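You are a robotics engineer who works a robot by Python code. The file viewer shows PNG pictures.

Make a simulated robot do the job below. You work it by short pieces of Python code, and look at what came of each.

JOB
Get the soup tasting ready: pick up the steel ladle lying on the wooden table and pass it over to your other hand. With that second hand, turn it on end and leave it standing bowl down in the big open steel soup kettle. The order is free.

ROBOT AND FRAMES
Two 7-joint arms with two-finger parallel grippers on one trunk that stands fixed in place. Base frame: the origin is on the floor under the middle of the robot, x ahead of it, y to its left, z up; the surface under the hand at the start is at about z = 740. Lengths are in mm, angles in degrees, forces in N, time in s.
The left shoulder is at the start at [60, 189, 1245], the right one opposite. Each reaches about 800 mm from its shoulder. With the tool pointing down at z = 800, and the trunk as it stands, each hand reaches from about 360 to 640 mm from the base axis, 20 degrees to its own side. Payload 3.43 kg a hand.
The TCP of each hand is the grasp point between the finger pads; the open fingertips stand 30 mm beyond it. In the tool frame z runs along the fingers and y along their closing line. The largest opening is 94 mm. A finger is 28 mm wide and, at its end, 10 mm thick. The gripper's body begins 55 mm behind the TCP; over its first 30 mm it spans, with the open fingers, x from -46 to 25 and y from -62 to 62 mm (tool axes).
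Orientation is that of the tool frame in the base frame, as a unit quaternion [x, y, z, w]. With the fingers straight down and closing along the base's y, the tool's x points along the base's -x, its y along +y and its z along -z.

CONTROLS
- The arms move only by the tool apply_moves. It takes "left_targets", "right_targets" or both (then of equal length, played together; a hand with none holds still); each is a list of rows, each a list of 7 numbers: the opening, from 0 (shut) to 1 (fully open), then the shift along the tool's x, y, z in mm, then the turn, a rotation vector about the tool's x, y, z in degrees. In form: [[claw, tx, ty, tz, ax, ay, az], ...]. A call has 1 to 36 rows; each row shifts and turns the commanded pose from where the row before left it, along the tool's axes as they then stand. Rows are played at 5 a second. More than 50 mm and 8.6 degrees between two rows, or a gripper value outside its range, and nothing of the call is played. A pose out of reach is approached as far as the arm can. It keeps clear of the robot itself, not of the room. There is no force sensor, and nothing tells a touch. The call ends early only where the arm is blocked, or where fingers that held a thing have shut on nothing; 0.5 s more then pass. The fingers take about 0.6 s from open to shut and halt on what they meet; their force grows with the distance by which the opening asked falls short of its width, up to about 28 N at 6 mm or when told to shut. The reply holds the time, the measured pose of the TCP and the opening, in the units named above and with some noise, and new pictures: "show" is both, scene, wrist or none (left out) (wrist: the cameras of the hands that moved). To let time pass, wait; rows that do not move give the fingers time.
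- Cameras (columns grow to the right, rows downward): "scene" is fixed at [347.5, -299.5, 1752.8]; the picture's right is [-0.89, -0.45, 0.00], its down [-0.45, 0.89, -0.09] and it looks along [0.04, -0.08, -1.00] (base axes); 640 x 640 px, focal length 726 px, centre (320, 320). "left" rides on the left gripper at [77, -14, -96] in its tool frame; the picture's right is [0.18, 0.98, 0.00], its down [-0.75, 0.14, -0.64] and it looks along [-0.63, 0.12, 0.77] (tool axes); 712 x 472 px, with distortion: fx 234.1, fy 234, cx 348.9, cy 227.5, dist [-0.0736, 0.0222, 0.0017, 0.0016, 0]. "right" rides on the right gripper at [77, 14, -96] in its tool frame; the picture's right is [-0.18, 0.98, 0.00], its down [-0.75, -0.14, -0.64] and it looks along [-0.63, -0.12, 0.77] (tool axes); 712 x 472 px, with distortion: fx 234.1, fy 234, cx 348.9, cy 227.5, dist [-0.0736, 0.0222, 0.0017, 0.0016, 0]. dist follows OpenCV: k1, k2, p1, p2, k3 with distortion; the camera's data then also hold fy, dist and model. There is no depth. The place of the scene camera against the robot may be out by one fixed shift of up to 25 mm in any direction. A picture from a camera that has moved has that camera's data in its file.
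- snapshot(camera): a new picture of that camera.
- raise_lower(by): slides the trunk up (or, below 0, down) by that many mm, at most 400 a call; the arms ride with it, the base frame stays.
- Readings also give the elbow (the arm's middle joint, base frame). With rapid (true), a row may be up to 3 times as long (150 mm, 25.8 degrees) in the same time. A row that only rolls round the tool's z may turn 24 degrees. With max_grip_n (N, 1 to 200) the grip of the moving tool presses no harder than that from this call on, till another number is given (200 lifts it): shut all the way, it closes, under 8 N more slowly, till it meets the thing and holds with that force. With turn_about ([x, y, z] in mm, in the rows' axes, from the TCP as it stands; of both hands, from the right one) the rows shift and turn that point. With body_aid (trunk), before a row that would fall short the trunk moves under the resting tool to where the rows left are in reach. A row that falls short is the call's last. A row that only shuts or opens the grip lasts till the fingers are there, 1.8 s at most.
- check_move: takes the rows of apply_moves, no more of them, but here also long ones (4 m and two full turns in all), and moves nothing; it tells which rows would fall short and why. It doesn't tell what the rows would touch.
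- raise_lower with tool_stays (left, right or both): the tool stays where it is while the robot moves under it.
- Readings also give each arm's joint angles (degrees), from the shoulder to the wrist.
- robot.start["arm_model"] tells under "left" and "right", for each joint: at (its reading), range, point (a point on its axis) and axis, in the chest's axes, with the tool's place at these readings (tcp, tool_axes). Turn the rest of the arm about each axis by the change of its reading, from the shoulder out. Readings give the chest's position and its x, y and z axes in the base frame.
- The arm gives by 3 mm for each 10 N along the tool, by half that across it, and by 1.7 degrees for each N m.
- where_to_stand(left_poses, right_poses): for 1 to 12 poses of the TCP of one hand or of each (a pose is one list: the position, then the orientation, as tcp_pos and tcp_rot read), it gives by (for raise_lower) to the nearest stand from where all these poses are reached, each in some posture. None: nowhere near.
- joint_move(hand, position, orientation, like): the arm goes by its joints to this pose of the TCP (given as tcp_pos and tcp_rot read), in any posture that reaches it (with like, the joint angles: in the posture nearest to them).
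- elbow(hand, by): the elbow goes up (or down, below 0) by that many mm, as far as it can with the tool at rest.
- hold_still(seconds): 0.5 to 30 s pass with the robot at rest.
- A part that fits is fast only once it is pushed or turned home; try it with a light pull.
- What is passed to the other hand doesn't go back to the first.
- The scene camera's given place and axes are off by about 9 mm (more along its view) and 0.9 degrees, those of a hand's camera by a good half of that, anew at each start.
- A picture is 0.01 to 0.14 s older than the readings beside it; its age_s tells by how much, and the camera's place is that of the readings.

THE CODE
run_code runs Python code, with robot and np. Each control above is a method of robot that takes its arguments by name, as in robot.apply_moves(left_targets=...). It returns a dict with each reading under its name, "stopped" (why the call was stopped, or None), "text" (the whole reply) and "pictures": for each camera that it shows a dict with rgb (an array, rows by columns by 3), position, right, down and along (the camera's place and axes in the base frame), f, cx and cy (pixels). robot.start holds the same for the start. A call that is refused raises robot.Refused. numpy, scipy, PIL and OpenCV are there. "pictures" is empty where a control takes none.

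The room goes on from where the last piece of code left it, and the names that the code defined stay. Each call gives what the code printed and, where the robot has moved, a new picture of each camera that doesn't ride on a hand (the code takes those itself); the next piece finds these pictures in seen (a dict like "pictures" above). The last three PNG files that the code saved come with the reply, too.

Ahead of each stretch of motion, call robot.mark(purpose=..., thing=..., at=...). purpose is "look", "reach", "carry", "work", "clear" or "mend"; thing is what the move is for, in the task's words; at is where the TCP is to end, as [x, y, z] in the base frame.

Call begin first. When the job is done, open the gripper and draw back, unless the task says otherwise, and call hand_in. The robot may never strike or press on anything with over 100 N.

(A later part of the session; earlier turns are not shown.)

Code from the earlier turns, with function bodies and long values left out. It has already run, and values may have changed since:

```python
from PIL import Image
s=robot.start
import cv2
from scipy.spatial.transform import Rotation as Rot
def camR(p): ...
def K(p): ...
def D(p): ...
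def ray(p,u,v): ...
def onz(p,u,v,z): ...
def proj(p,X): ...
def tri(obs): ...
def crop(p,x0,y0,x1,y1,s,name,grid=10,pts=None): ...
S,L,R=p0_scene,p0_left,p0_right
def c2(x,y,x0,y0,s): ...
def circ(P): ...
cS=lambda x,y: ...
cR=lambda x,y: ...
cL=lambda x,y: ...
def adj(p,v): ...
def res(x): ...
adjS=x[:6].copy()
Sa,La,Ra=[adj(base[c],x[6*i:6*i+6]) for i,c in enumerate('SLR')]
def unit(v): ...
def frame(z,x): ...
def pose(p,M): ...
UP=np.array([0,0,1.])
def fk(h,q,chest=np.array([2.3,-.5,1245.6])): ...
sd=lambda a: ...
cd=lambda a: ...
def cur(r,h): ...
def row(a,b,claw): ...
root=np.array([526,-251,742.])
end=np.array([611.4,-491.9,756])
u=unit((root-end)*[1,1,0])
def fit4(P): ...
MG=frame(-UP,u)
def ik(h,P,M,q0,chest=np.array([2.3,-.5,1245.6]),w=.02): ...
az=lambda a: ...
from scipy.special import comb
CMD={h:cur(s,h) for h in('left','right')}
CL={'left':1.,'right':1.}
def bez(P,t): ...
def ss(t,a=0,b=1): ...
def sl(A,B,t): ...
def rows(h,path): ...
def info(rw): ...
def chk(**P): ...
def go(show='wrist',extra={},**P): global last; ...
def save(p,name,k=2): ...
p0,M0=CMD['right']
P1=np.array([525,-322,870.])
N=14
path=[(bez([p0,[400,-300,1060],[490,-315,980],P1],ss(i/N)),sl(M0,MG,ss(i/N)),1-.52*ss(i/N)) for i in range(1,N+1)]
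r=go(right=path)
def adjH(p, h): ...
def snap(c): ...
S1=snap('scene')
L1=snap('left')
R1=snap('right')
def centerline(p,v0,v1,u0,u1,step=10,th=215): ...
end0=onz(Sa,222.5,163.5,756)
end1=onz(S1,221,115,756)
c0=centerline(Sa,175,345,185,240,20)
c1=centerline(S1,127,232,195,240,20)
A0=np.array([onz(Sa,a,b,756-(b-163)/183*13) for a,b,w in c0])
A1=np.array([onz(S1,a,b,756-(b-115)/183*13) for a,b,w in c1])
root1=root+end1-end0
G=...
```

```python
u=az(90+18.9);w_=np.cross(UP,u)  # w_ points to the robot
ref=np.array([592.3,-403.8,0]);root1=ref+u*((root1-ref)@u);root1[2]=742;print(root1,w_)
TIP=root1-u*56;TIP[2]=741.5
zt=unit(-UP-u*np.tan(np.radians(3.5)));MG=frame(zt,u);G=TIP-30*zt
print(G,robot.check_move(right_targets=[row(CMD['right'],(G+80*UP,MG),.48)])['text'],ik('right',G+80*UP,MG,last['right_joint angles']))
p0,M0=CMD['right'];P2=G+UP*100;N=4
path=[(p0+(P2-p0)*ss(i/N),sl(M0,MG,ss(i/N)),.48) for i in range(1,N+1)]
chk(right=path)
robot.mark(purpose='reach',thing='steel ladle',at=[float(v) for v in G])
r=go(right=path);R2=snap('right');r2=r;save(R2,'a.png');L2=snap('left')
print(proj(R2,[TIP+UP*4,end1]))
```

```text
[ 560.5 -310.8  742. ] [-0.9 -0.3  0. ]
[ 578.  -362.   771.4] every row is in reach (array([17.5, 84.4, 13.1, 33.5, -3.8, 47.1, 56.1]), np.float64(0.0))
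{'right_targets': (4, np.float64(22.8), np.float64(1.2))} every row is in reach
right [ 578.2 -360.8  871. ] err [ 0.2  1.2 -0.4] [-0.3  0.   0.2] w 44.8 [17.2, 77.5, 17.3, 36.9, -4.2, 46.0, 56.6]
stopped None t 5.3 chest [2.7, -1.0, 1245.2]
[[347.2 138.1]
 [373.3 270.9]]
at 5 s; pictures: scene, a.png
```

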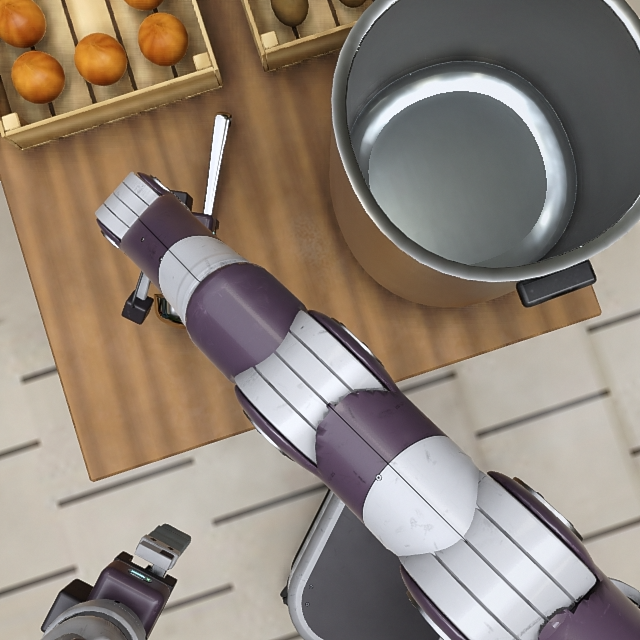

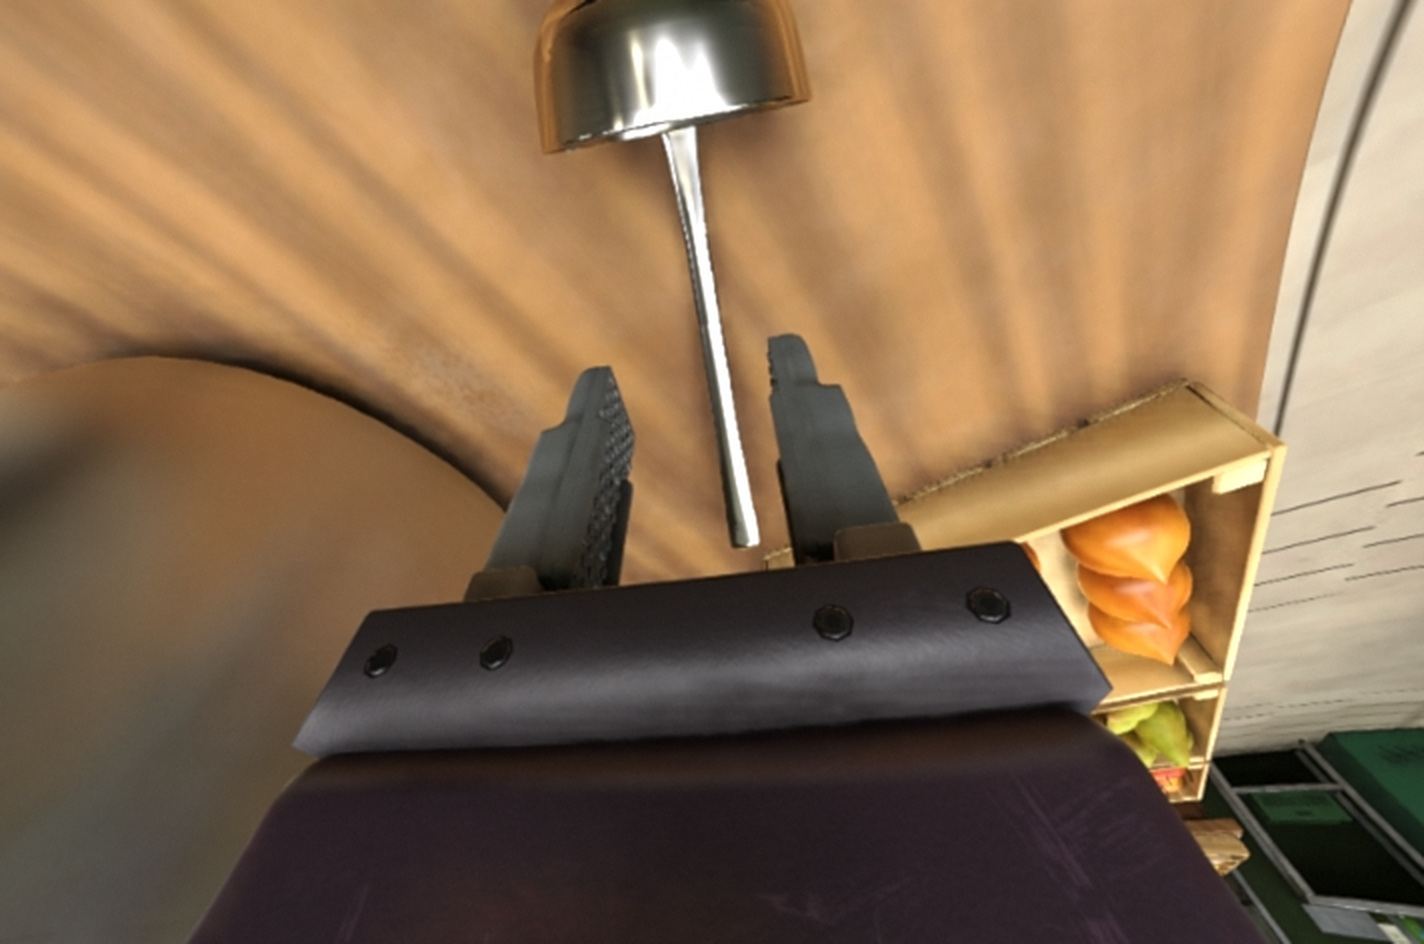

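```python
def trunk(by,**kw):
    global last
    r=robot.raise_lower(by=by,**kw);last=r
    for h in CMD:
        if kw.get('tool_stays') not in (h,'both'): CMD[h]=(CMD[h][0]+UP*by,CMD[h][1])
        print(h,r[h+'_tcp_pos'],cur(r,h)[0]-CMD[h][0],r[h+'_gripper_width'],r[h+'_joint angles'])
    print(r['stopped'],r['time_s'],r['chest position']);return r
r3=trunk(-82);R3=snap('right');L3=snap('left');save(R3,'a.png');save(L3,'b.png')
```

```text
left [409.7, -57.8, 1031.4] [0.3 0.  0.5] 94.1 [-35.1, 32.4, 4.8, 97.5, -0.1, 45.3, 35.2]
right [577.2, -362.8, 789.6] [-0.8 -0.8  0.2] 44.8 [17.3, 77.5, 17.0, 37.2, -4.2, 46.0, 56.5]
None 6.9 [3.1, -1.9, 1163.9]
at 7 s; pictures: scene, a.png, b.png
```

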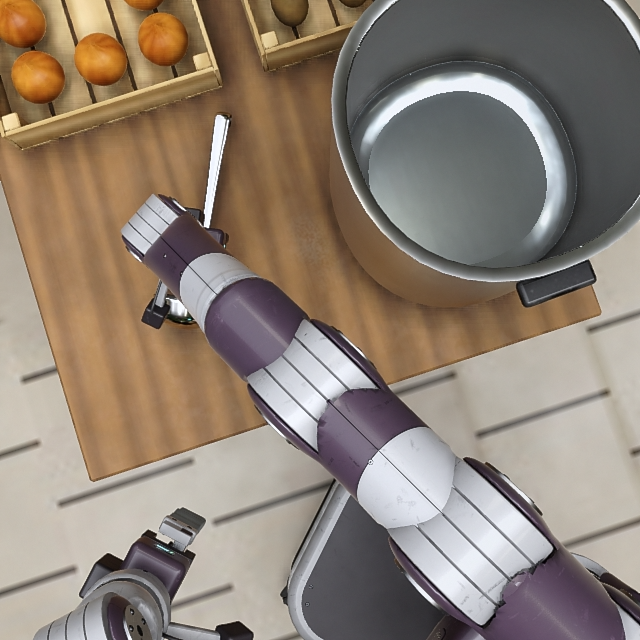

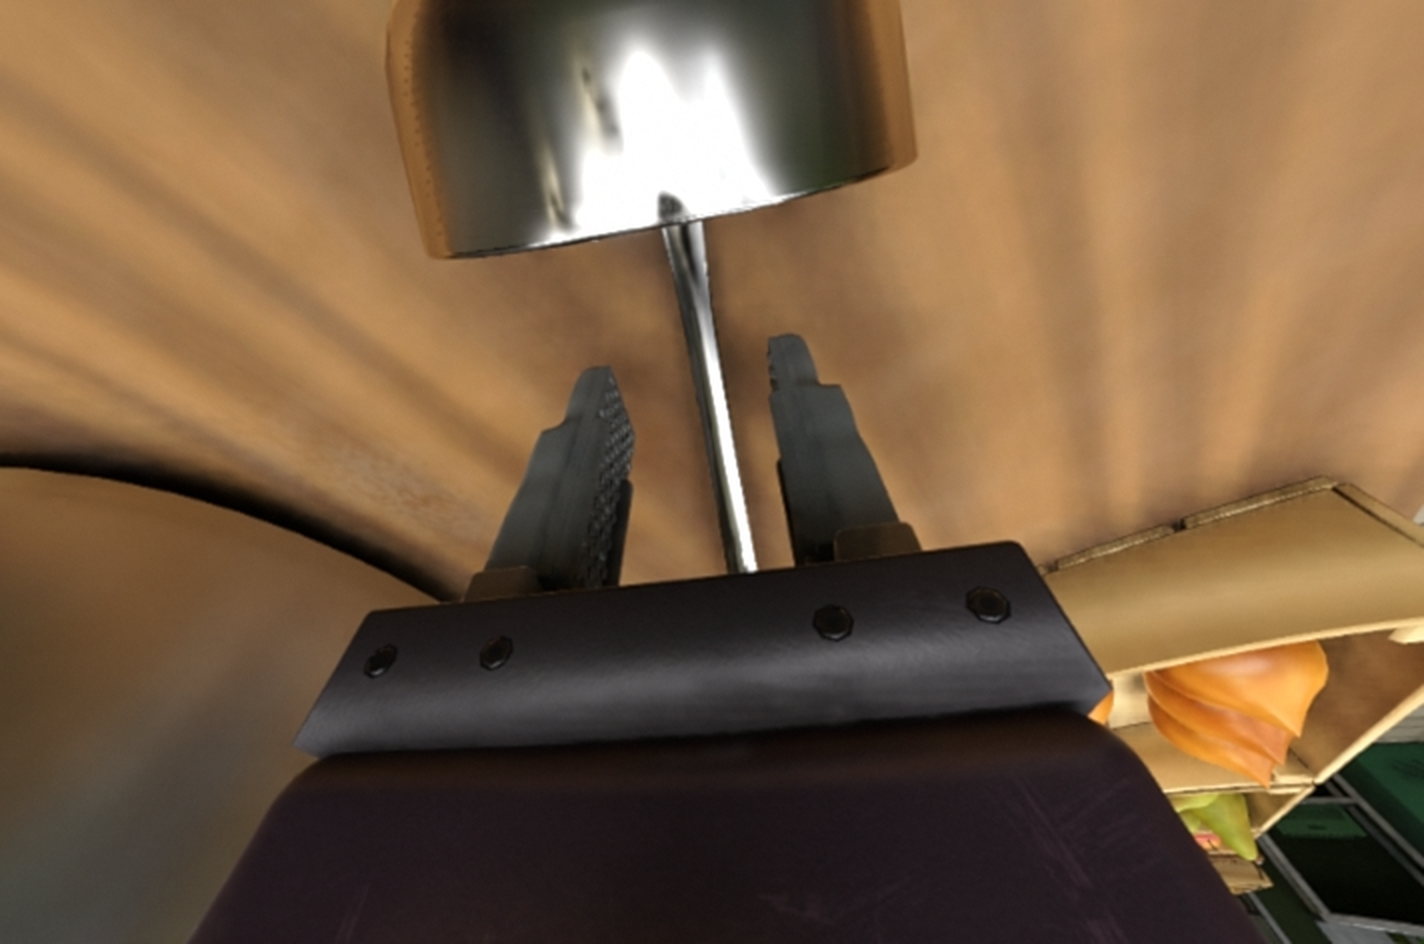

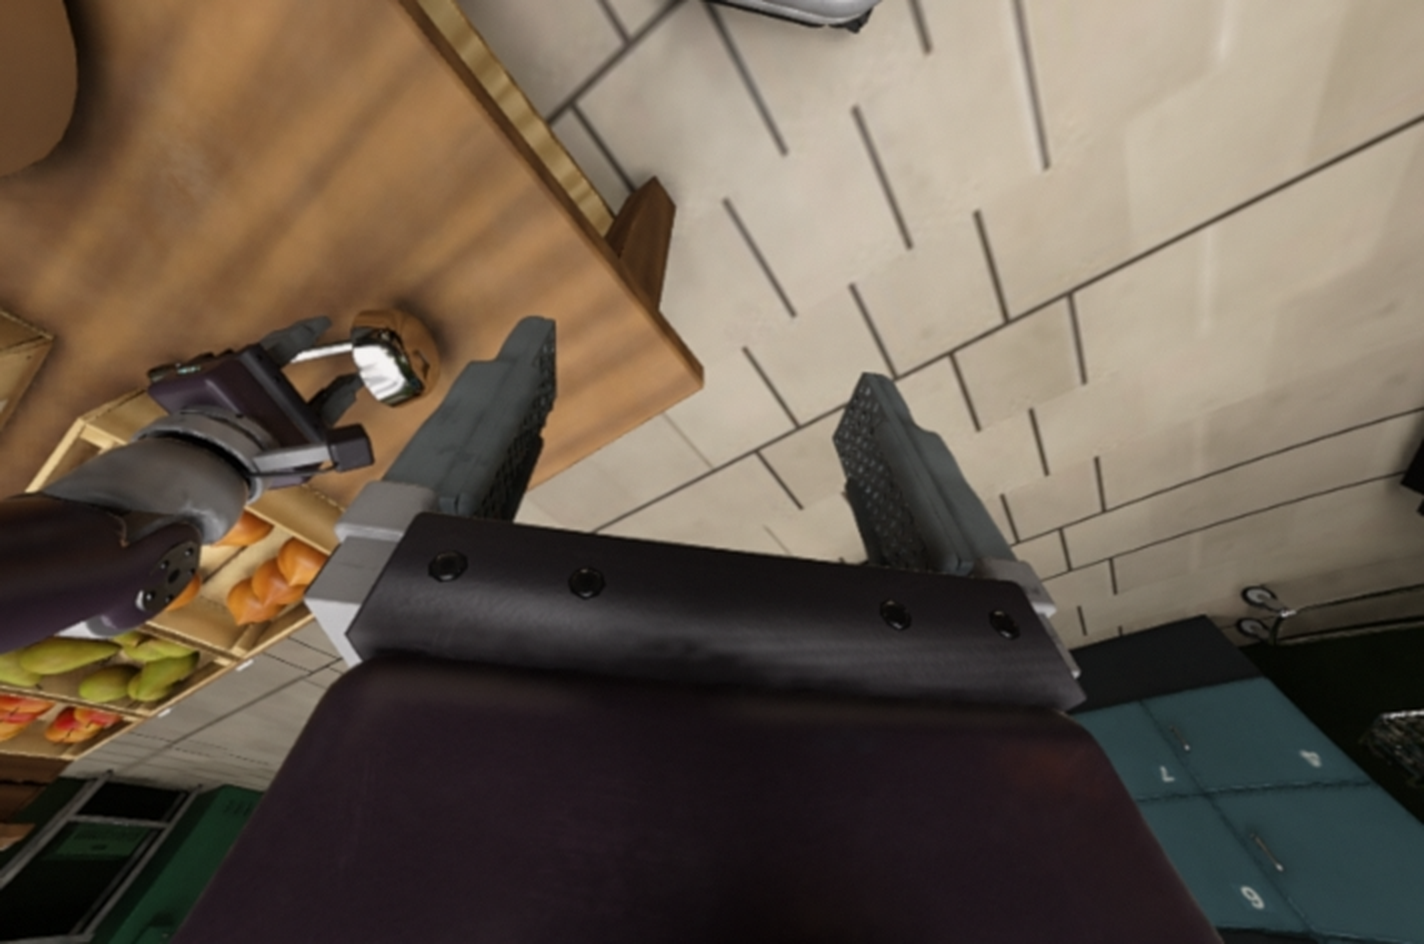

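```python
from scipy import ndimage as ndi
def ortho(p,z,xs,ys):
    X,Y=np.meshgrid(xs,ys);P=np.c_[X.ravel(),Y.ravel(),np.full(X.size,z)]
    uv=proj(p,P).astype(np.float32).reshape(*X.shape,2)
    im=cv2.remap(p['rgb'].astype(np.float32),uv[...,0],uv[...,1],cv2.INTER_LINEAR)
    U,V=uv[...,0],uv[...,1]
    ok=(U>3)&(U<708)&(V>3)&(V<262)&~((U>225)&(U<470)&(V>160))
    return im,ok,U,V
xs=np.arange(400,760,1.5);ys=np.arange(-480,-240,1.5);X,Y=np.meshgrid(xs,ys)
okw=(np.hypot(X-316,Y+610)>200)&(X-Y>620)&(X-Y<1200)
def hp(p,z,box):
    im,ok,U,V=ortho(p,z,xs,ys);ok=ok&okw&~((U>box[0])&(U<box[1]))
    g=np.log(im[...,0]+1);return g,ok
def ncc(a,b):
    ok=a[1]&b[1];f=lambda g:(ndi.gaussian_filter(g*ok,1.2)/(ndi.gaussian_filter(ok*1.,1.2)+1e-6)-ndi.gaussian_filter(g*ok,7)/(ndi.gaussian_filter(ok*1.,7)+1e-6))[ndi.binary_erosion(ok,iterations=5)]
    return np.corrcoef(f(a[0]),f(b[0]))[0,1]
for z in range(732,750,2):
    a=hp(R1,z,(335,470));b=hp(R2,z,(255,415));c=hp(R3,z,(185,470))
    print(z,'%.3f %.3f %.3f'%(ncc(a,b),ncc(a,c),ncc(b,c)))
print(tri([(R1,601.5,230.5),(R2,592.5,188.5),(R3,662.5,238)]))
def totool(r,h,X): p,M=cur(r,h);return (np.array(X)-p)@M
def fingerpt(p,r,h,uv,y):
    o,d=ray(p,*uv);P,M=cur(r,h);o=(o-P)@M;d=d@M;return o+d*(y-o[1])/d[1]
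def onplane_tool(p,r,h,uv,k,val):
    o,d=ray(p,*uv);P,M=cur(r,h);o=(o-P)@M;d=d@M;return o+d*(val-o[k])/d[k]
print('open',onplane_tool(Ra,s,'right',(266.5,189.5),2,30),onplane_tool(Ra,s,'right',(426.3,160.5),2,30),onplane_tool(Ra,s,'right',(282.5,222),2,30))
print('45',onplane_tool(R3,r3,'right',(304.7,182.5),2,30),onplane_tool(R3,r3,'right',(383.5,168),2,30),onplane_tool(R3,r3,'right',(317,217),2,30))
for v in (130,160,190,220,250,280):
    print(v,R3['rgb'][v,int(325+(v-110)*.16):int(358+(v-110)*.16),0]-R3['rgb'][v,int(325+(v-110)*.16):int(358+(v-110)*.16),2].astype(int),int(325+(v-110)*.16))
crop(R3,260,100,440,300,6,'a.png',10,proj(R3,[root1-u*k+UP*(1+k*.053) for k in range(20,200,20)]))
```

```text
732 0.953 0.958 0.933
734 0.949 0.972 0.948
736 0.944 0.981 0.956
738 0.939 0.983 0.956
740 0.932 0.979 0.948
742 0.925 0.967 0.929
744 0.916 0.949 0.900
746 0.906 0.924 0.860
748 0.896 0.893 0.809
(array([ 880.8, -383. ,  737.4]), [array([ 0. , -0.8]), array([-0.9,  1. ]), array([1.3, 0.1])])
open [ 15.6 -47.8  30. ] [16.6 49.2 30. ] [-10.9 -47.3  30. ]
45 [ 17.2 -24.2  30. ] [17.8 23.4 30. ] [ -9.6 -24.   30. ]
130 [43 41 40 38 35 30 22 13  6  5  5  8 11 13 14 11  8  4  2  0 -1 -1 -2  2
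 11 25 38 44 46 47 50 55 59] 328
160 [64 62 60 56 52 49 45 36 22 10  5  5  7  8  9  6  4  3  2  1 -1 -2  2 13
 28 40 44 46 48 51 54 57 60] 333
190 [60 58 56 55 53 52 51 50 44 33 20 10  8 10 13 13 13 10  6  0  0  0  0  4
 13 26 34 38 41 42 43 43 44] 337
220 [61 59 57 55 53 50 47 48 46 39 27 15 11 11 13 15 15 13  8  0  0  0  0  0
 15 31 44 50 52 55 60 63 66] 342
250 [61 60 59 56 55 53 53 51 49 44 34 22 14 10 10 13 15 16 14  9  1  0  0  0
 12 25 40 48 50 51 52 54 56] 347
280 [77 75 73 71 70 66 63 61 59 56 46 31 19 15 13 12 14 15 14 11  4  2  0  0
  0 23 40 52 56 57 60 63 65] 352
at 7 s; pictures: a.png
```

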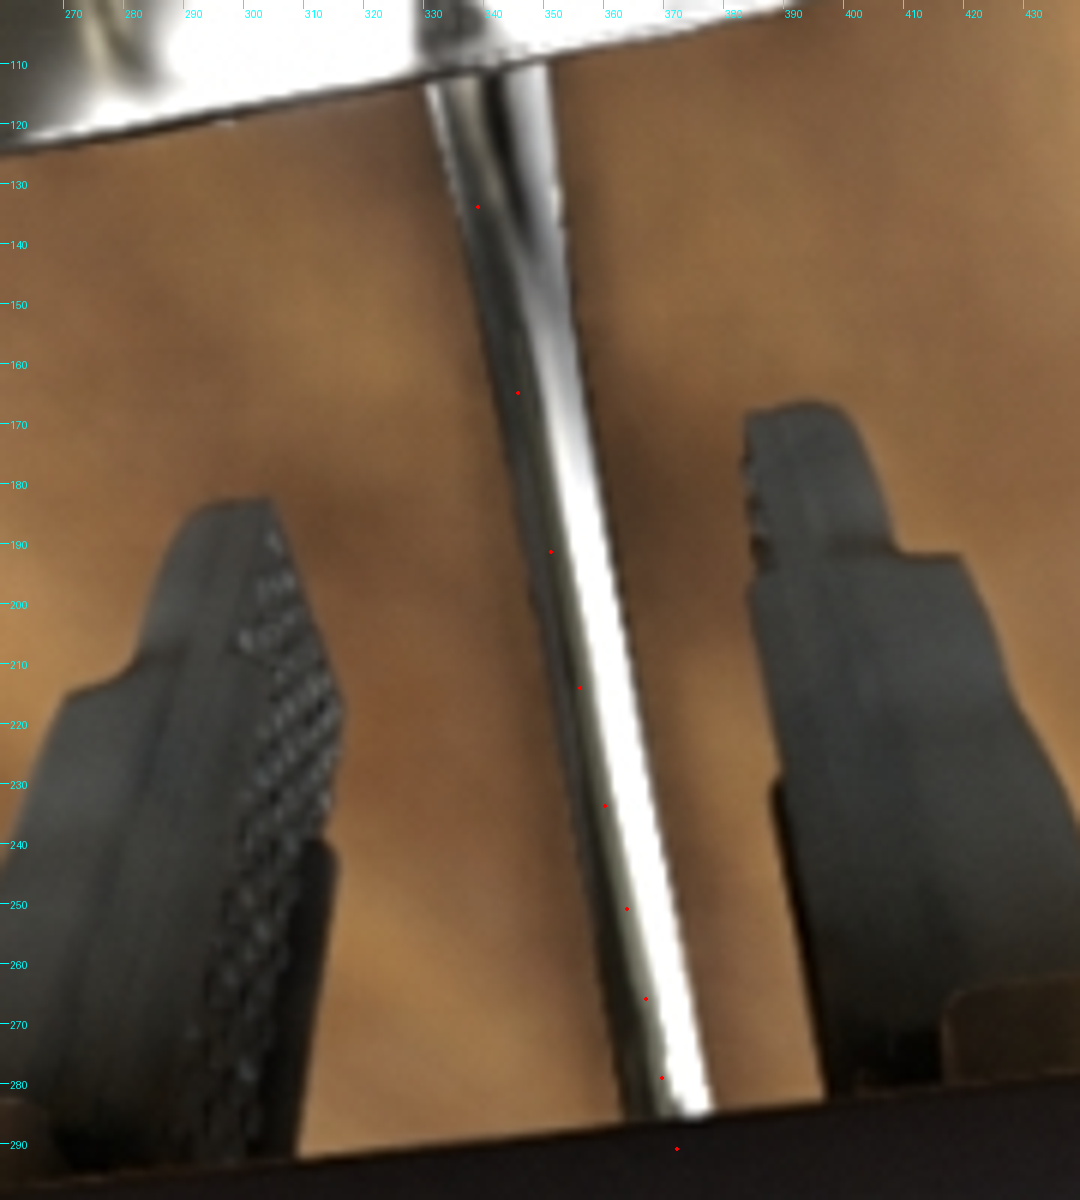

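```python
G2=G+MG[:,1]*1.5-UP*2
p0,M0=CMD['right'];N=3
path=[(p0+(G2-p0)*ss(i/N),MG,.48-.16*i/N) for i in range(1,N+1)]+[(G2,MG,0.)]
chk(right=path)
r4=go(right=path);R4=snap('right');L4=snap('left');save(R4,'a.png');crop(L4,90,120,250,230,8,'b.png')
```

```text
{'right_targets': (4, np.float64(9.7), np.float64(0.0))} every row is in reach
right [ 580.  -360.3  770.9] err [0.6 1.2 1.5] [ 0.1 -0.1  0. ] w 11.0 [17.3, 83.2, 14.3, 33.3, -3.8, 47.1, 56.4]
stopped None t 8.3 chest [3.1, -1.8, 1163.9]
at 8 s; pictures: scene, a.png, b.png
```

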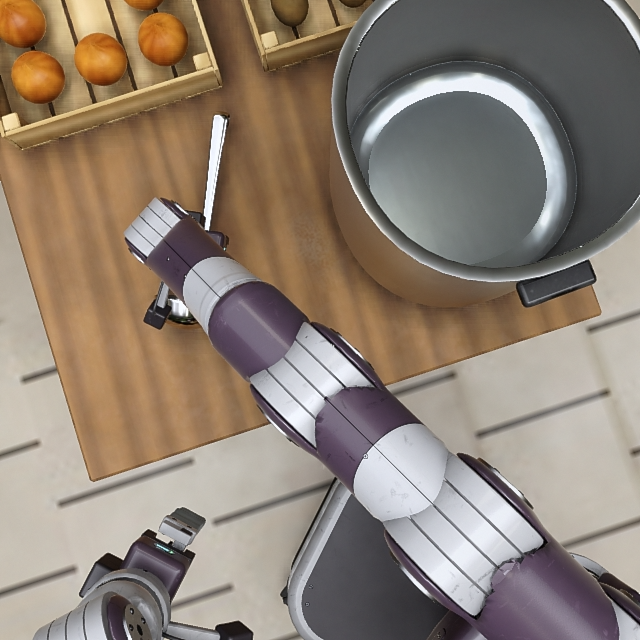

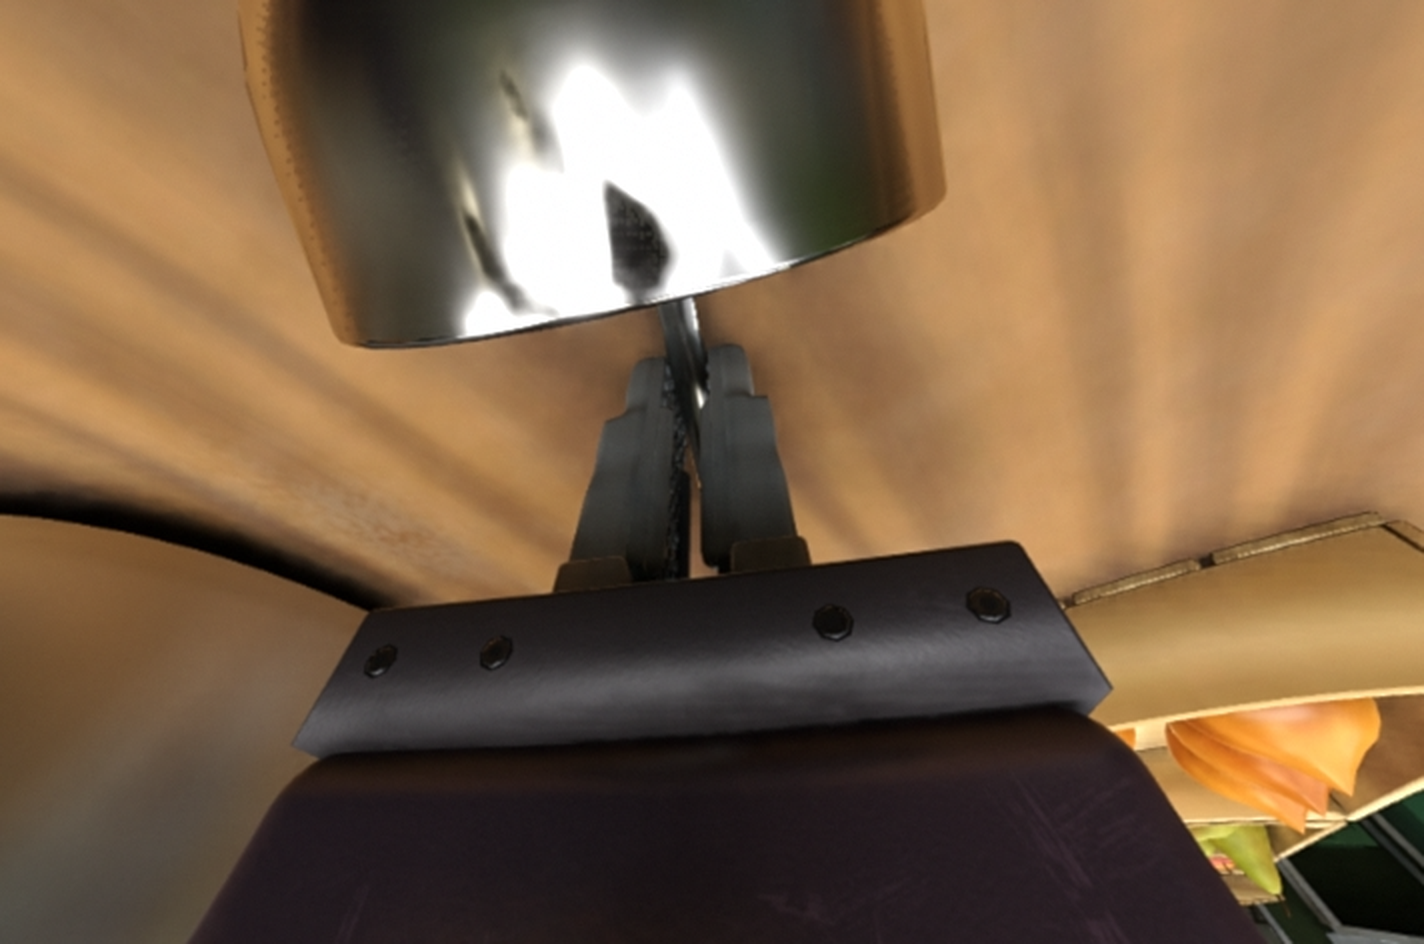

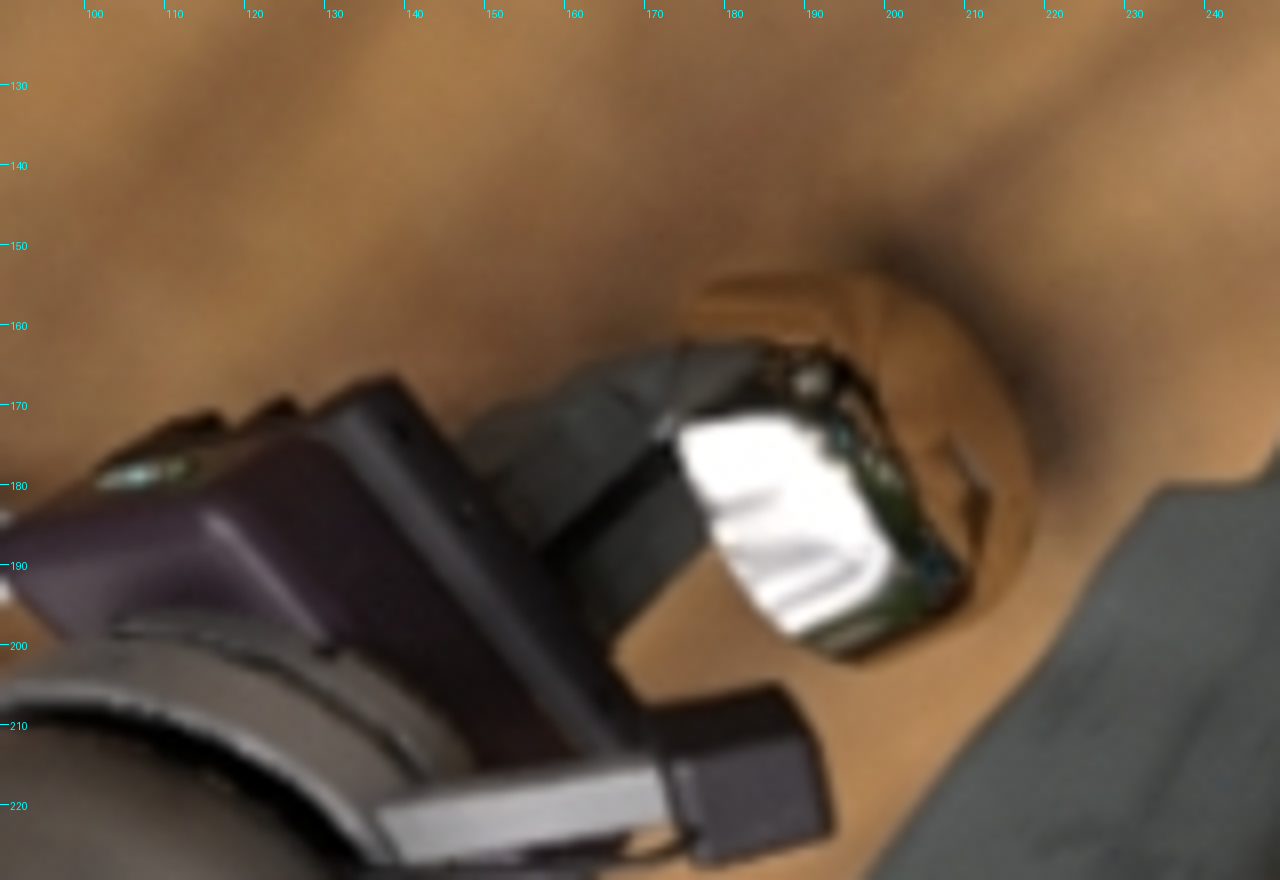

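```python
robot.mark(purpose='carry',thing='steel ladle',at=[float(v) for v in G2+UP*82])
r5=trunk(82);R5=snap('right');L5=snap('left');save(R5,'a.png');crop(L5,60,100,260,230,6,'b.png')
```

```text
left [409.8, -56.5, 1111.2] [ 0.4  1.3 -1.7] 94.1 [-35.1, 32.4, 4.8, 97.6, -0.1, 45.3, 35.2]
right [579.4, -361.1, 850.6] [-0.   0.4 -0.8] 10.9 [17.2, 82.6, 14.8, 33.9, -4.0, 46.6, 56.5]
None 9.9 [2.7, -1.7, 1245.0]
at 10 s; pictures: scene, a.png, b.png
```

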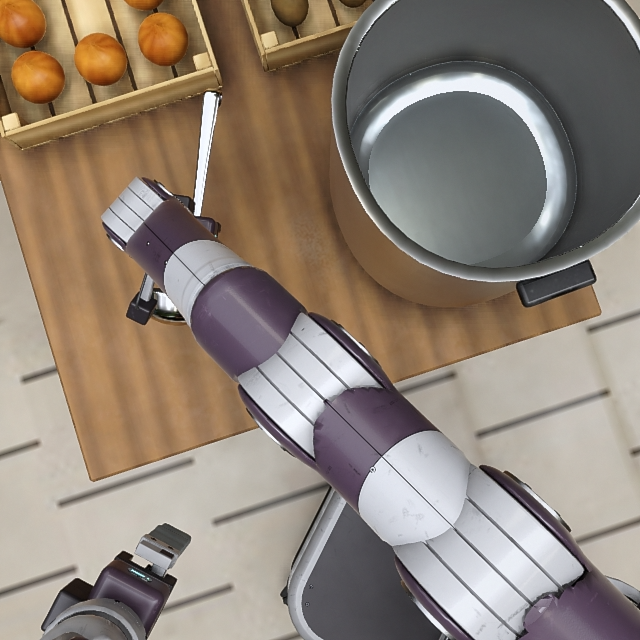

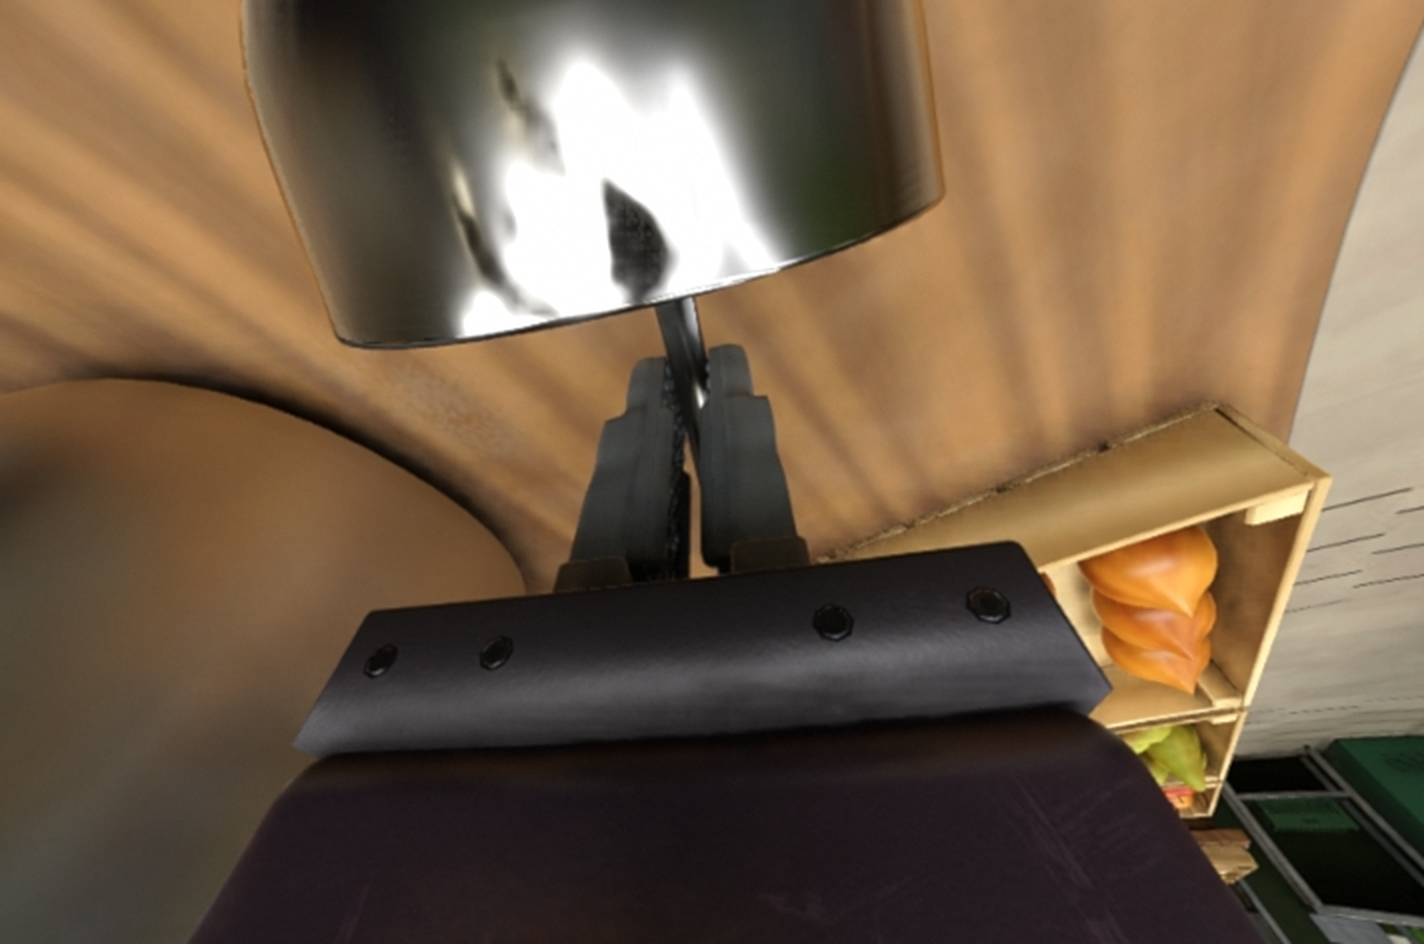

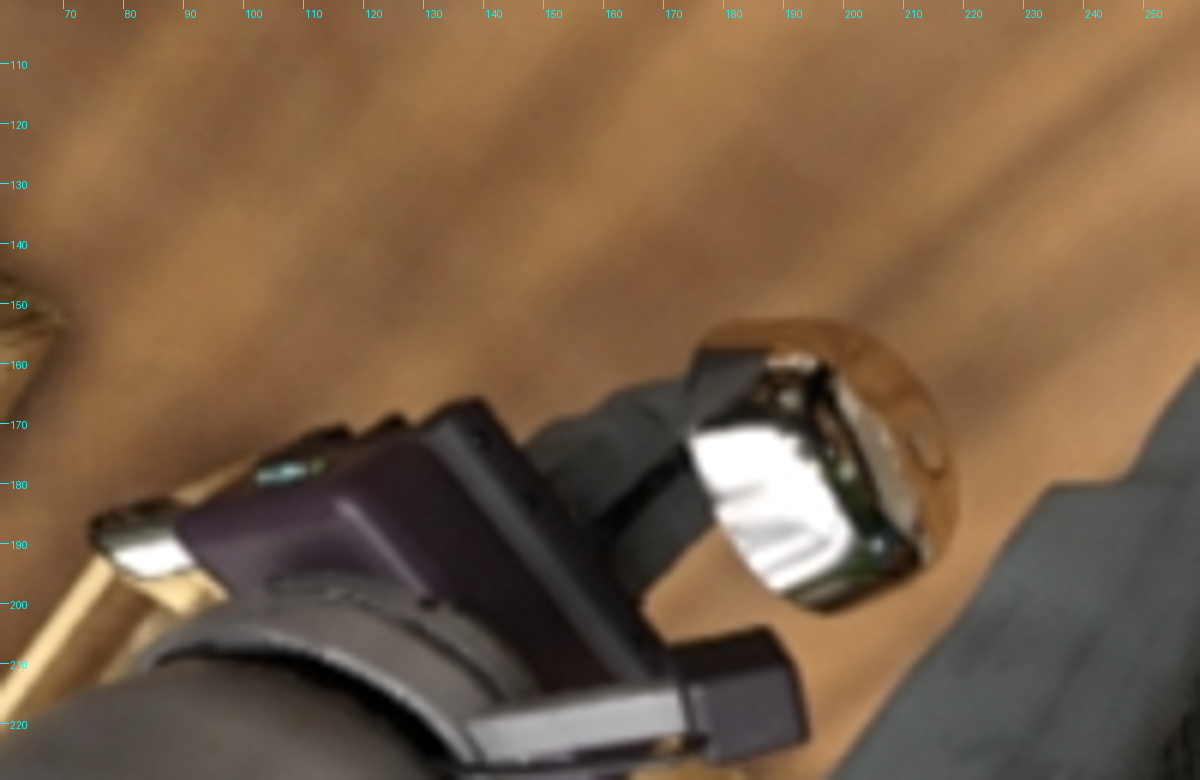

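```python
S5=snap('scene')
E5,e_=tri([(S5,212.5,93.5),(L5,79,191.5)]);print(E5,e_,totool(r5,'right',E5),totool(r4,'right',end1),totool(r4,'right',root1))
LAD=np.array([[-203,0,27],[-203,0,42],[-100,0,26],[56,0,28],[56,0,-57],[56,42,-15],[56,-42,-15],[96,0,-15.]])
al=58;beta=205
def handover(PR,beta,rho=90):
    uu=az(beta);zr=az(beta-90)*sd(rho)-UP*cd(rho);MR=frame(zr,uu);TR=np.array(PR,float)-zr*26
    zl=uu*cd(al)-zr*sd(al);PL=TR+MR@[-181,0,28];ML=frame(zl,uu)
    return TR,MR,PL-zl*14,ML
for PR,b in (([340,-40,1080],205),([340,-60,1100],205),([340,-60,1060],210),([340,-80,1100],210)):
    TR,MR,TL,ML=handover(PR,b)
    print(PR,b,TL,ik('right',TR,MR,[10,50,35,75,-100,-95,100]),ik('left',TL,ML,[5,60,25,70,-100,-95,90]),ik('left',TL-ML[:,2]*75,ML,[5,60,25,70,-100,-95,90]))
```

```text
[ 644.7 -550.   839.3] [array([-1.2, -0. ]), array([-0.7, -0.7])] [-198.8    0.4   23.6] [-201.6   -1.5   27.1] [54.8 -2.5 25.6]
[340, -40, 1080] 205 [ 504.9   52.2 1080. ] (array([   9.2,   47.7,   37.4,   80. , -123.3,  -98.4,  102.4]), np.float64(0.0)) (array([   8. ,   65.2,   18.6,   65.5, -103. ,  -97.5,  119.8]), np.float64(0.0)) (array([  16.4,   70.3,   14.9,   58.7, -109.3, -103.5,  123.8]), np.float64(0.0))
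[340, -60, 1100] 205 [ 504.9   32.2 1100. ] (array([  12.2,   44.7,   36.8,   81.7, -126. , -100.2,  103.6]), np.float64(0.0)) (array([   5.6,   61.4,   19.1,   68.4, -100.9,  -96.4,  120.5]), np.float64(0.0)) (array([  14.2,   65.8,   16.1,   62.5, -107.5, -102.1,  123.8]), np.float64(0.0))
[340, -60, 1060] 210 [ 496.2   46.2 1060. ] (array([  10.3,   53.9,   35.2,   73.6, -129. , -101.2,  103.3]), np.float64(0.0)) (array([  7.9,  64. ,  22. ,  69.7, -99.1, -94. , 114. ]), np.float64(0.0)) (array([  17.1,   67.2,   19.5,   65.1, -107. ,  -98.8,  116.9]), np.float64(0.0))
[340, -80, 1100] 210 [ 496.2   26.2 1100. ] (array([  13.1,   47.4,   34.8,   77.6, -131.3, -103.8,  105.1]), np.float64(0.0)) (array([  5.4,  56.8,  22.5,  75. , -96.7, -93.1, 115.6]), np.float64(0.0)) (array([  14.7,   59.4,   20.7,   71.2, -104.7,  -97.9,  117.8]), np.float64(0.0))
at 10 s; pictures: none, as the robot has not moved
```

```python
TR,MR,TL,ML=handover([338,-50,1085],205)
qR0=ik('right',*CMD['right'],last['right_joint angles'])[0];qL0=ik('left',*CMD['left'],last['left_joint angles'])[0]
qR1=ik('right',TR,MR,[10,50,35,75,-100,-95,100])[0];TLp=TL-ML[:,2]*70;qL1=ik('left',TLp,ML,[5,60,25,70,-100,-95,90])[0]
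def trap(t,a=0,b=1,k=.25):
    t=np.clip((t-a)/(b-a),0,1);v=1/(1-k)
    return v*t*t/(2*k) if t<k else (1-v*(1-t)**2/(2*k) if t>1-k else v*(t-k/2))
def jpath(q0,q1,N,win):
    return [np.array([q0[j]+(q1[j]-q0[j])*trap(i/N,*win[j]) for j in range(7)]) for i in range(1,N+1)]
N=28
QR=jpath(qR0,qR1,N,[(0,1),(0.,1),(0.,1),(0.,1),(.3,1),(0,.85,.15),(0,.8)])
QL=jpath(qL0,qL1,N,[(0,.8),(0,.8),(0,1),(0,1),(.3,1),(0,.85,.15),(0,.9)])
pr=[(*fk('right',q)[:2],0.) for q in QR];pl=[(*fk('left',q)[:2],1-.4*ss((i+1)/N)) for i,q in enumerate(QL)]
for q,a,b in zip(QR,pr,pl):
    print(q[4:].round(),a[0].round(),'hook',(a[0]+a[1]@LAD[0]).round(),'tilt %.0f'%np.degrees(np.arcsin(a[1][2,0])),'L',b[0].round())
chk(right=pr,left=pl)
```

```text
[-4. 47. 56.] [ 582. -362.  852.] hook [ 648. -556.  839.] tilt -4 L [ 414.  -58. 1112.]
[-4. 44. 57.] [ 591. -364.  852.] hook [ 656. -558.  845.] tilt -5 L [ 427.  -60. 1109.]
[-4. 39. 58.] [ 605. -366.  855.] hook [ 667. -561.  855.] tilt -8 L [ 448.  -62. 1104.]
[-4. 32. 60.] [ 624. -369.  860.] hook [ 682. -565.  871.] tilt -10 L [ 478.  -62. 1101.]
[-4. 24. 62.] [ 643. -370.  867.] hook [ 693. -568.  887.] tilt -13 L [ 511.  -57. 1097.]
[-4. 17. 65.] [ 659. -371.  877.] hook [ 700. -570.  902.] tilt -14 L [ 545.  -45. 1092.]
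[-4. 10. 68.] [ 672. -370.  888.] hook [ 705. -570.  917.] tilt -15 L [ 579.  -28. 1090.]
[-4.  3. 70.] [ 684. -368.  900.] hook [ 708. -569.  931.] tilt -15 L [ 612.   -9. 1090.]
[-4. -5. 73.] [ 694. -365.  915.] hook [ 711. -566.  946.] tilt -14 L [ 641.   14. 1091.]
[ -6. -12.  76.] [ 702. -360.  930.] hook [ 717. -562.  964.] tilt -15 L [ 668.   38. 1094.]
[ -9. -19.  79.] [ 710. -351.  947.] hook [ 728. -552.  985.] tilt -15 L [ 689.   62. 1099.]
[-15. -26.  81.] [ 715. -337.  964.] hook [ 744. -535. 1007.] tilt -16 L [ 706.   83. 1104.]
[-22. -34.  84.] [ 718. -314.  981.] hook [ 763. -508. 1030.] tilt -17 L [ 717.  100. 1108.]
[-30. -41.  87.] [ 716. -284.  996.] hook [ 784. -470. 1051.] tilt -18 L [ 722.  112. 1111.]
[-38. -48.  90.] [ 708. -250. 1010.] hook [ 799. -424. 1067.] tilt -19 L [ 722.  121. 1113.]
[-46. -55.  92.] [ 692. -214. 1022.] hook [ 808. -374. 1080.] tilt -18 L [ 715.  129. 1113.]
[-54. -63.  95.] [ 670. -178. 1034.] hook [ 808. -319. 1089.] tilt -17 L [ 703.  135. 1112.]
[-63. -70.  98.] [ 640. -145. 1046.] hook [ 800. -262. 1096.] tilt -15 L [ 686.  138. 1111.]
[-71. -77. 100.] [ 604. -115. 1057.] hook [ 783. -204. 1102.] tilt -13 L [ 664.  136. 1113.]
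[-79. -84. 101.] [ 562.  -92. 1070.] hook [ 755. -149. 1109.] tilt -11 L [ 638.  132. 1118.]
[-87. -91. 102.] [ 518.  -75. 1083.] hook [ 719.  -98. 1116.] tilt -9 L [ 611.  126. 1122.]
[-96. -96. 102.] [ 476.  -66. 1091.] hook [ 679.  -56. 1117.] tilt -7 L [ 584.  120. 1122.]
[-104.  -98.  102.] [ 438.  -63. 1093.] hook [ 637.  -22. 1113.] tilt -5 L [ 561.  114. 1117.]
[-111.  -99.  102.] [ 405.  -63. 1091.] hook [ 598.    4. 1104.] tilt -3 L [ 542.  111. 1107.]
[-117.  -99.  102.] [ 380.  -67. 1088.] hook [ 566.   20. 1095.] tilt -2 L [ 529.  110. 1097.]
[-121.  -99.  102.] [ 363.  -70. 1086.] hook [ 541.   30. 1089.] tilt -1 L [ 519.  111. 1091.]
[-124.  -99.  102.] [ 352.  -73. 1085.] hook [ 527.   35. 1086.] tilt -0 L [ 513.  111. 1086.]
[-125.  -99.  102.] [ 349.  -74. 1085.] hook [ 522.   37. 1085.] tilt -0 L [ 511.  112. 1085.]
{'right_targets': (28, np.float64(49.4), np.float64(11.2)), 'left_targets': (28, np.float64(37.8), np.float64(9.7))} left hand would fall short: row 18, 19, 20, 21, 22, 23, 24, 25, 26, 27, 28 (row 18: joint 4, 6 at its end (1 is at the shoulder); short by 9.0 mm and 4.0 degrees; another posture of the arm reaches the last pose; with body_aid the robot looks for a place from which the rows are in reach)
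at 10 s; pictures: scene
```

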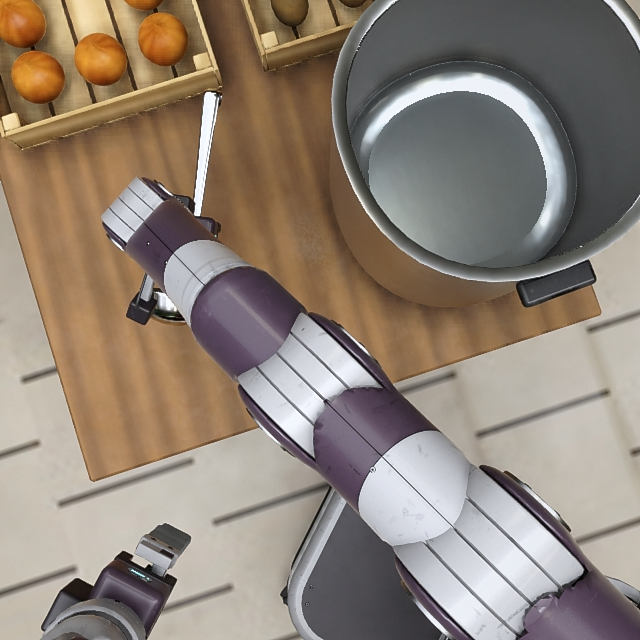

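```python
def retime(F,vm=42,wm=8.0,k=.14,n=300):
    ts=np.linspace(0,1,n+1);P={h:[f(t) for t in ts] for h,f in F.items()}
    d=np.array([max(max(np.linalg.norm(p[i+1][0]-p[i][0])/vm,np.degrees(Rot.from_matrix(p[i][1].T@p[i+1][1]).magnitude())/wm) for p in P.values()) for i in range(n)])+1e-6
    c=np.r_[0,np.cumsum(d)];N=int(np.ceil(c[-1]/(1-k)))
    tt=[np.interp(trap(i/N,k=k)*c[-1],c,ts) for i in range(1,N+1)]
    return {h:[f(t) for t in tt] for h,f in F.items()}
TLp=TL-ML[:,2]*80;qL1=ik('left',TLp,ML,[5,60,25,70,-100,-95,90])[0]
def jf(h,q0,q1,win,cf): return lambda t:(*fk(h,[q0[j]+(q1[j]-q0[j])*trap(t,*win[j]) for j in range(7)])[:2],cf(t))
for a5 in (.38,.45):
    PP=retime({'right':jf('right',qR0,qR1,[(0,.6),(0.,.6),(0.,.6),(0.,.6),(a5,1),(0,.85,.15),(0,.7)],lambda t:0.),
       'left':jf('left',qL0,qL1,[(0,.7),(.1,.8),(0,1),(.1,.9),(a5,1),(0,.85,.15),(0,.9)],lambda t:1-.4*ss(t))},wm=8.3,k=.1)
    chk(**PP)
for a,b in zip(PP['right'],PP['left']):
    print(a[0].round(),'hook',(a[0]+a[1]@LAD[0]).round(),'tilt %.0f'%np.degrees(np.arcsin(a[1][2,0])),'L',b[0].round())
```

```text
{'right_targets': (32, np.float64(31.5), np.float64(8.1)), 'left_targets': (32, np.float64(39.6), np.float64(8.1))} left hand would fall short: row 21, 22, 23, 24, 25, 26, 27, 28, 29, 30 (row 21: joint 4, 6 at its end (1 is at the shoulder); short by 18.0 mm and 7.0 degrees; another posture of the arm reaches the last pose; with body_aid the robot looks for a place from which the rows are in reach)
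{'right_targets': (34, np.float64(30.5), np.float64(8.1)), 'left_targets': (34, np.float64(38.6), np.float64(8.1))} every row is in reach
[ 581. -361.  852.] hook [ 647. -555.  838.] tilt -4 L [ 414.  -58. 1113.]
[ 586. -361.  852.] hook [ 650. -555.  843.] tilt -5 L [ 427.  -57. 1112.]
[ 595. -359.  854.] hook [ 656. -555.  850.] tilt -6 L [ 448.  -55. 1113.]
[ 605. -357.  857.] hook [ 661. -553.  860.] tilt -8 L [ 478.  -50. 1115.]
[ 612. -353.  862.] hook [ 663. -551.  869.] tilt -10 L [ 509.  -41. 1117.]
[ 618. -348.  867.] hook [ 662. -548.  878.] tilt -10 L [ 539.  -26. 1118.]
[ 623. -344.  873.] hook [ 660. -545.  886.] tilt -11 L [ 567.  -10. 1120.]
[ 627. -339.  880.] hook [ 658. -541.  893.] tilt -11 L [ 595.    8. 1120.]
[ 630. -334.  888.] hook [ 654. -537.  901.] tilt -10 L [ 622.   30. 1120.]
[ 632. -328.  897.] hook [ 650. -532.  909.] tilt -10 L [ 648.   53. 1121.]
[ 633. -323.  907.] hook [ 645. -527.  916.] tilt -9 L [ 671.   80. 1124.]
[ 633. -317.  918.] hook [ 639. -521.  924.] tilt -7 L [ 692.  108. 1128.]
[ 632. -310.  930.] hook [ 633. -515.  932.] tilt -6 L [ 709.  140. 1132.]
[ 629. -304.  943.] hook [ 626. -508.  939.] tilt -4 L [ 723.  173. 1137.]
[ 625. -296.  957.] hook [ 620. -501.  948.] tilt -2 L [ 733.  209. 1143.]
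[ 625. -283.  976.] hook [ 626. -487.  961.] tilt 0 L [ 740.  246. 1151.]
[ 627. -262.  998.] hook [ 648. -465.  979.] tilt 2 L [ 741.  274. 1158.]
[ 628. -238. 1015.] hook [ 673. -437.  997.] tilt 3 L [ 739.  281. 1161.]
[ 628. -214. 1030.] hook [ 698. -405. 1013.] tilt 3 L [ 735.  278. 1162.]
[ 624. -189. 1043.] hook [ 718. -371. 1030.] tilt 2 L [ 729.  268. 1162.]
[ 616. -166. 1056.] hook [ 732. -334. 1047.] tilt 2 L [ 721.  255. 1160.]
[ 604. -143. 1068.] hook [ 741. -294. 1063.] tilt 1 L [ 710.  239. 1160.]
[ 588. -122. 1080.] hook [ 744. -254. 1079.] tilt 0 L [ 697.  220. 1160.]
[ 569. -103. 1090.] hook [ 741. -214. 1094.] tilt -1 L [ 681.  200. 1160.]
[ 546.  -88. 1100.] hook [ 731. -175. 1108.] tilt -2 L [ 663.  181. 1161.]
[ 521.  -75. 1108.] hook [ 716. -137. 1119.] tilt -2 L [ 643.  165. 1159.]
[ 495.  -65. 1111.] hook [ 696.  -99. 1125.] tilt -3 L [ 622.  151. 1154.]
[ 466.  -58. 1112.] hook [ 671.  -64. 1125.] tilt -3 L [ 601.  140. 1147.]
[ 438.  -56. 1108.] hook [ 641.  -32. 1120.] tilt -3 L [ 581.  131. 1136.]
[ 410.  -56. 1101.] hook [ 609.   -5. 1110.] tilt -2 L [ 561.  124. 1121.]
[ 384.  -61. 1094.] hook [ 573.   16. 1100.] tilt -1 L [ 541.  121. 1106.]
[ 364.  -67. 1089.] hook [ 545.   29. 1092.] tilt -1 L [ 525.  121. 1094.]
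[ 353.  -72. 1086.] hook [ 527.   35. 1087.] tilt -0 L [ 516.  121. 1087.]
[ 349.  -74. 1085.] hook [ 522.   37. 1085.] tilt -0 L [ 513.  122. 1085.]
at 10 s; pictures: scene
```

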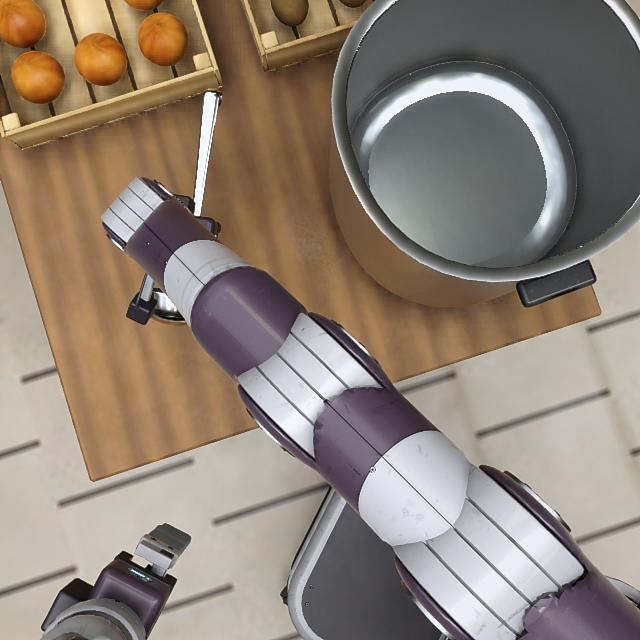

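```python
def mk(a5l,a5r):
    return retime({'right':jf('right',qR0,qR1,[(0,.6),(0.,.6),(0.,.6),(0.,.6),(a5r,1),(0,.85,.15),(0,.7)],lambda t:0.),
       'left':jf('left',qL0,qL1,[(.05,.85),(.1,.8),(0,1),(.1,.9),(a5l,1),(0,.85,.15),(0,.9)],lambda t:1-.45*ss(t))},wm=8.4,k=.1)
for a5 in ((.41,.3),(.43,.35),(.45,.4),(.48,.45)):
    PP=mk(*a5);chk(**PP)
print([ (b[0].round(),round(min(np.linalg.norm(a[0]+a[1]@LAD[0]-(b[0]+b[1]@[0,y,z])) for y in(-30,30) for z in (30,0,-50)))) for a,b in zip(PP['right'],PP['left'])][14:])
```

```text
{'right_targets': (30, np.float64(34.2), np.float64(8.4)), 'left_targets': (30, np.float64(35.6), np.float64(8.4))} every row is in reach
{'right_targets': (31, np.float64(32.8), np.float64(8.3)), 'left_targets': (31, np.float64(35.4), np.float64(8.3))} every row is in reach
{'right_targets': (32, np.float64(31.3), np.float64(8.2)), 'left_targets': (32, np.float64(34.4), np.float64(8.2))} every row is in reach
{'right_targets': (33, np.float64(30.1), np.float64(8.2)), 'left_targets': (33, np.float64(34.6), np.float64(8.2))} every row is in reach
[(array([ 738.,  122., 1149.]), 645), (array([ 746.,  152., 1157.]), 647), (array([ 747.,  169., 1162.]), 632), (array([ 745.,  176., 1165.]), 602), (array([ 739.,  178., 1166.]), 561), (array([ 731.,  178., 1166.]), 517), (array([ 720.,  177., 1166.]), 470), (array([ 706.,  174., 1166.]), 421), (array([ 690.,  169., 1167.]), 371), (array([ 671.,  163., 1167.]), 321), (array([ 651.,  157., 1165.]), 272), (array([ 630.,  149., 1161.]), 225), (array([ 609.,  142., 1153.]), 180), (array([ 589.,  134., 1142.]), 140), (array([ 568.,  126., 1126.]), 105), (array([ 546.,  122., 1109.]), 80), (array([ 527.,  121., 1095.]), 69), (array([ 516.,  121., 1088.]), 65), (array([ 513.,  122., 1085.]), 64)]
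at 10 s; pictures: scene
```

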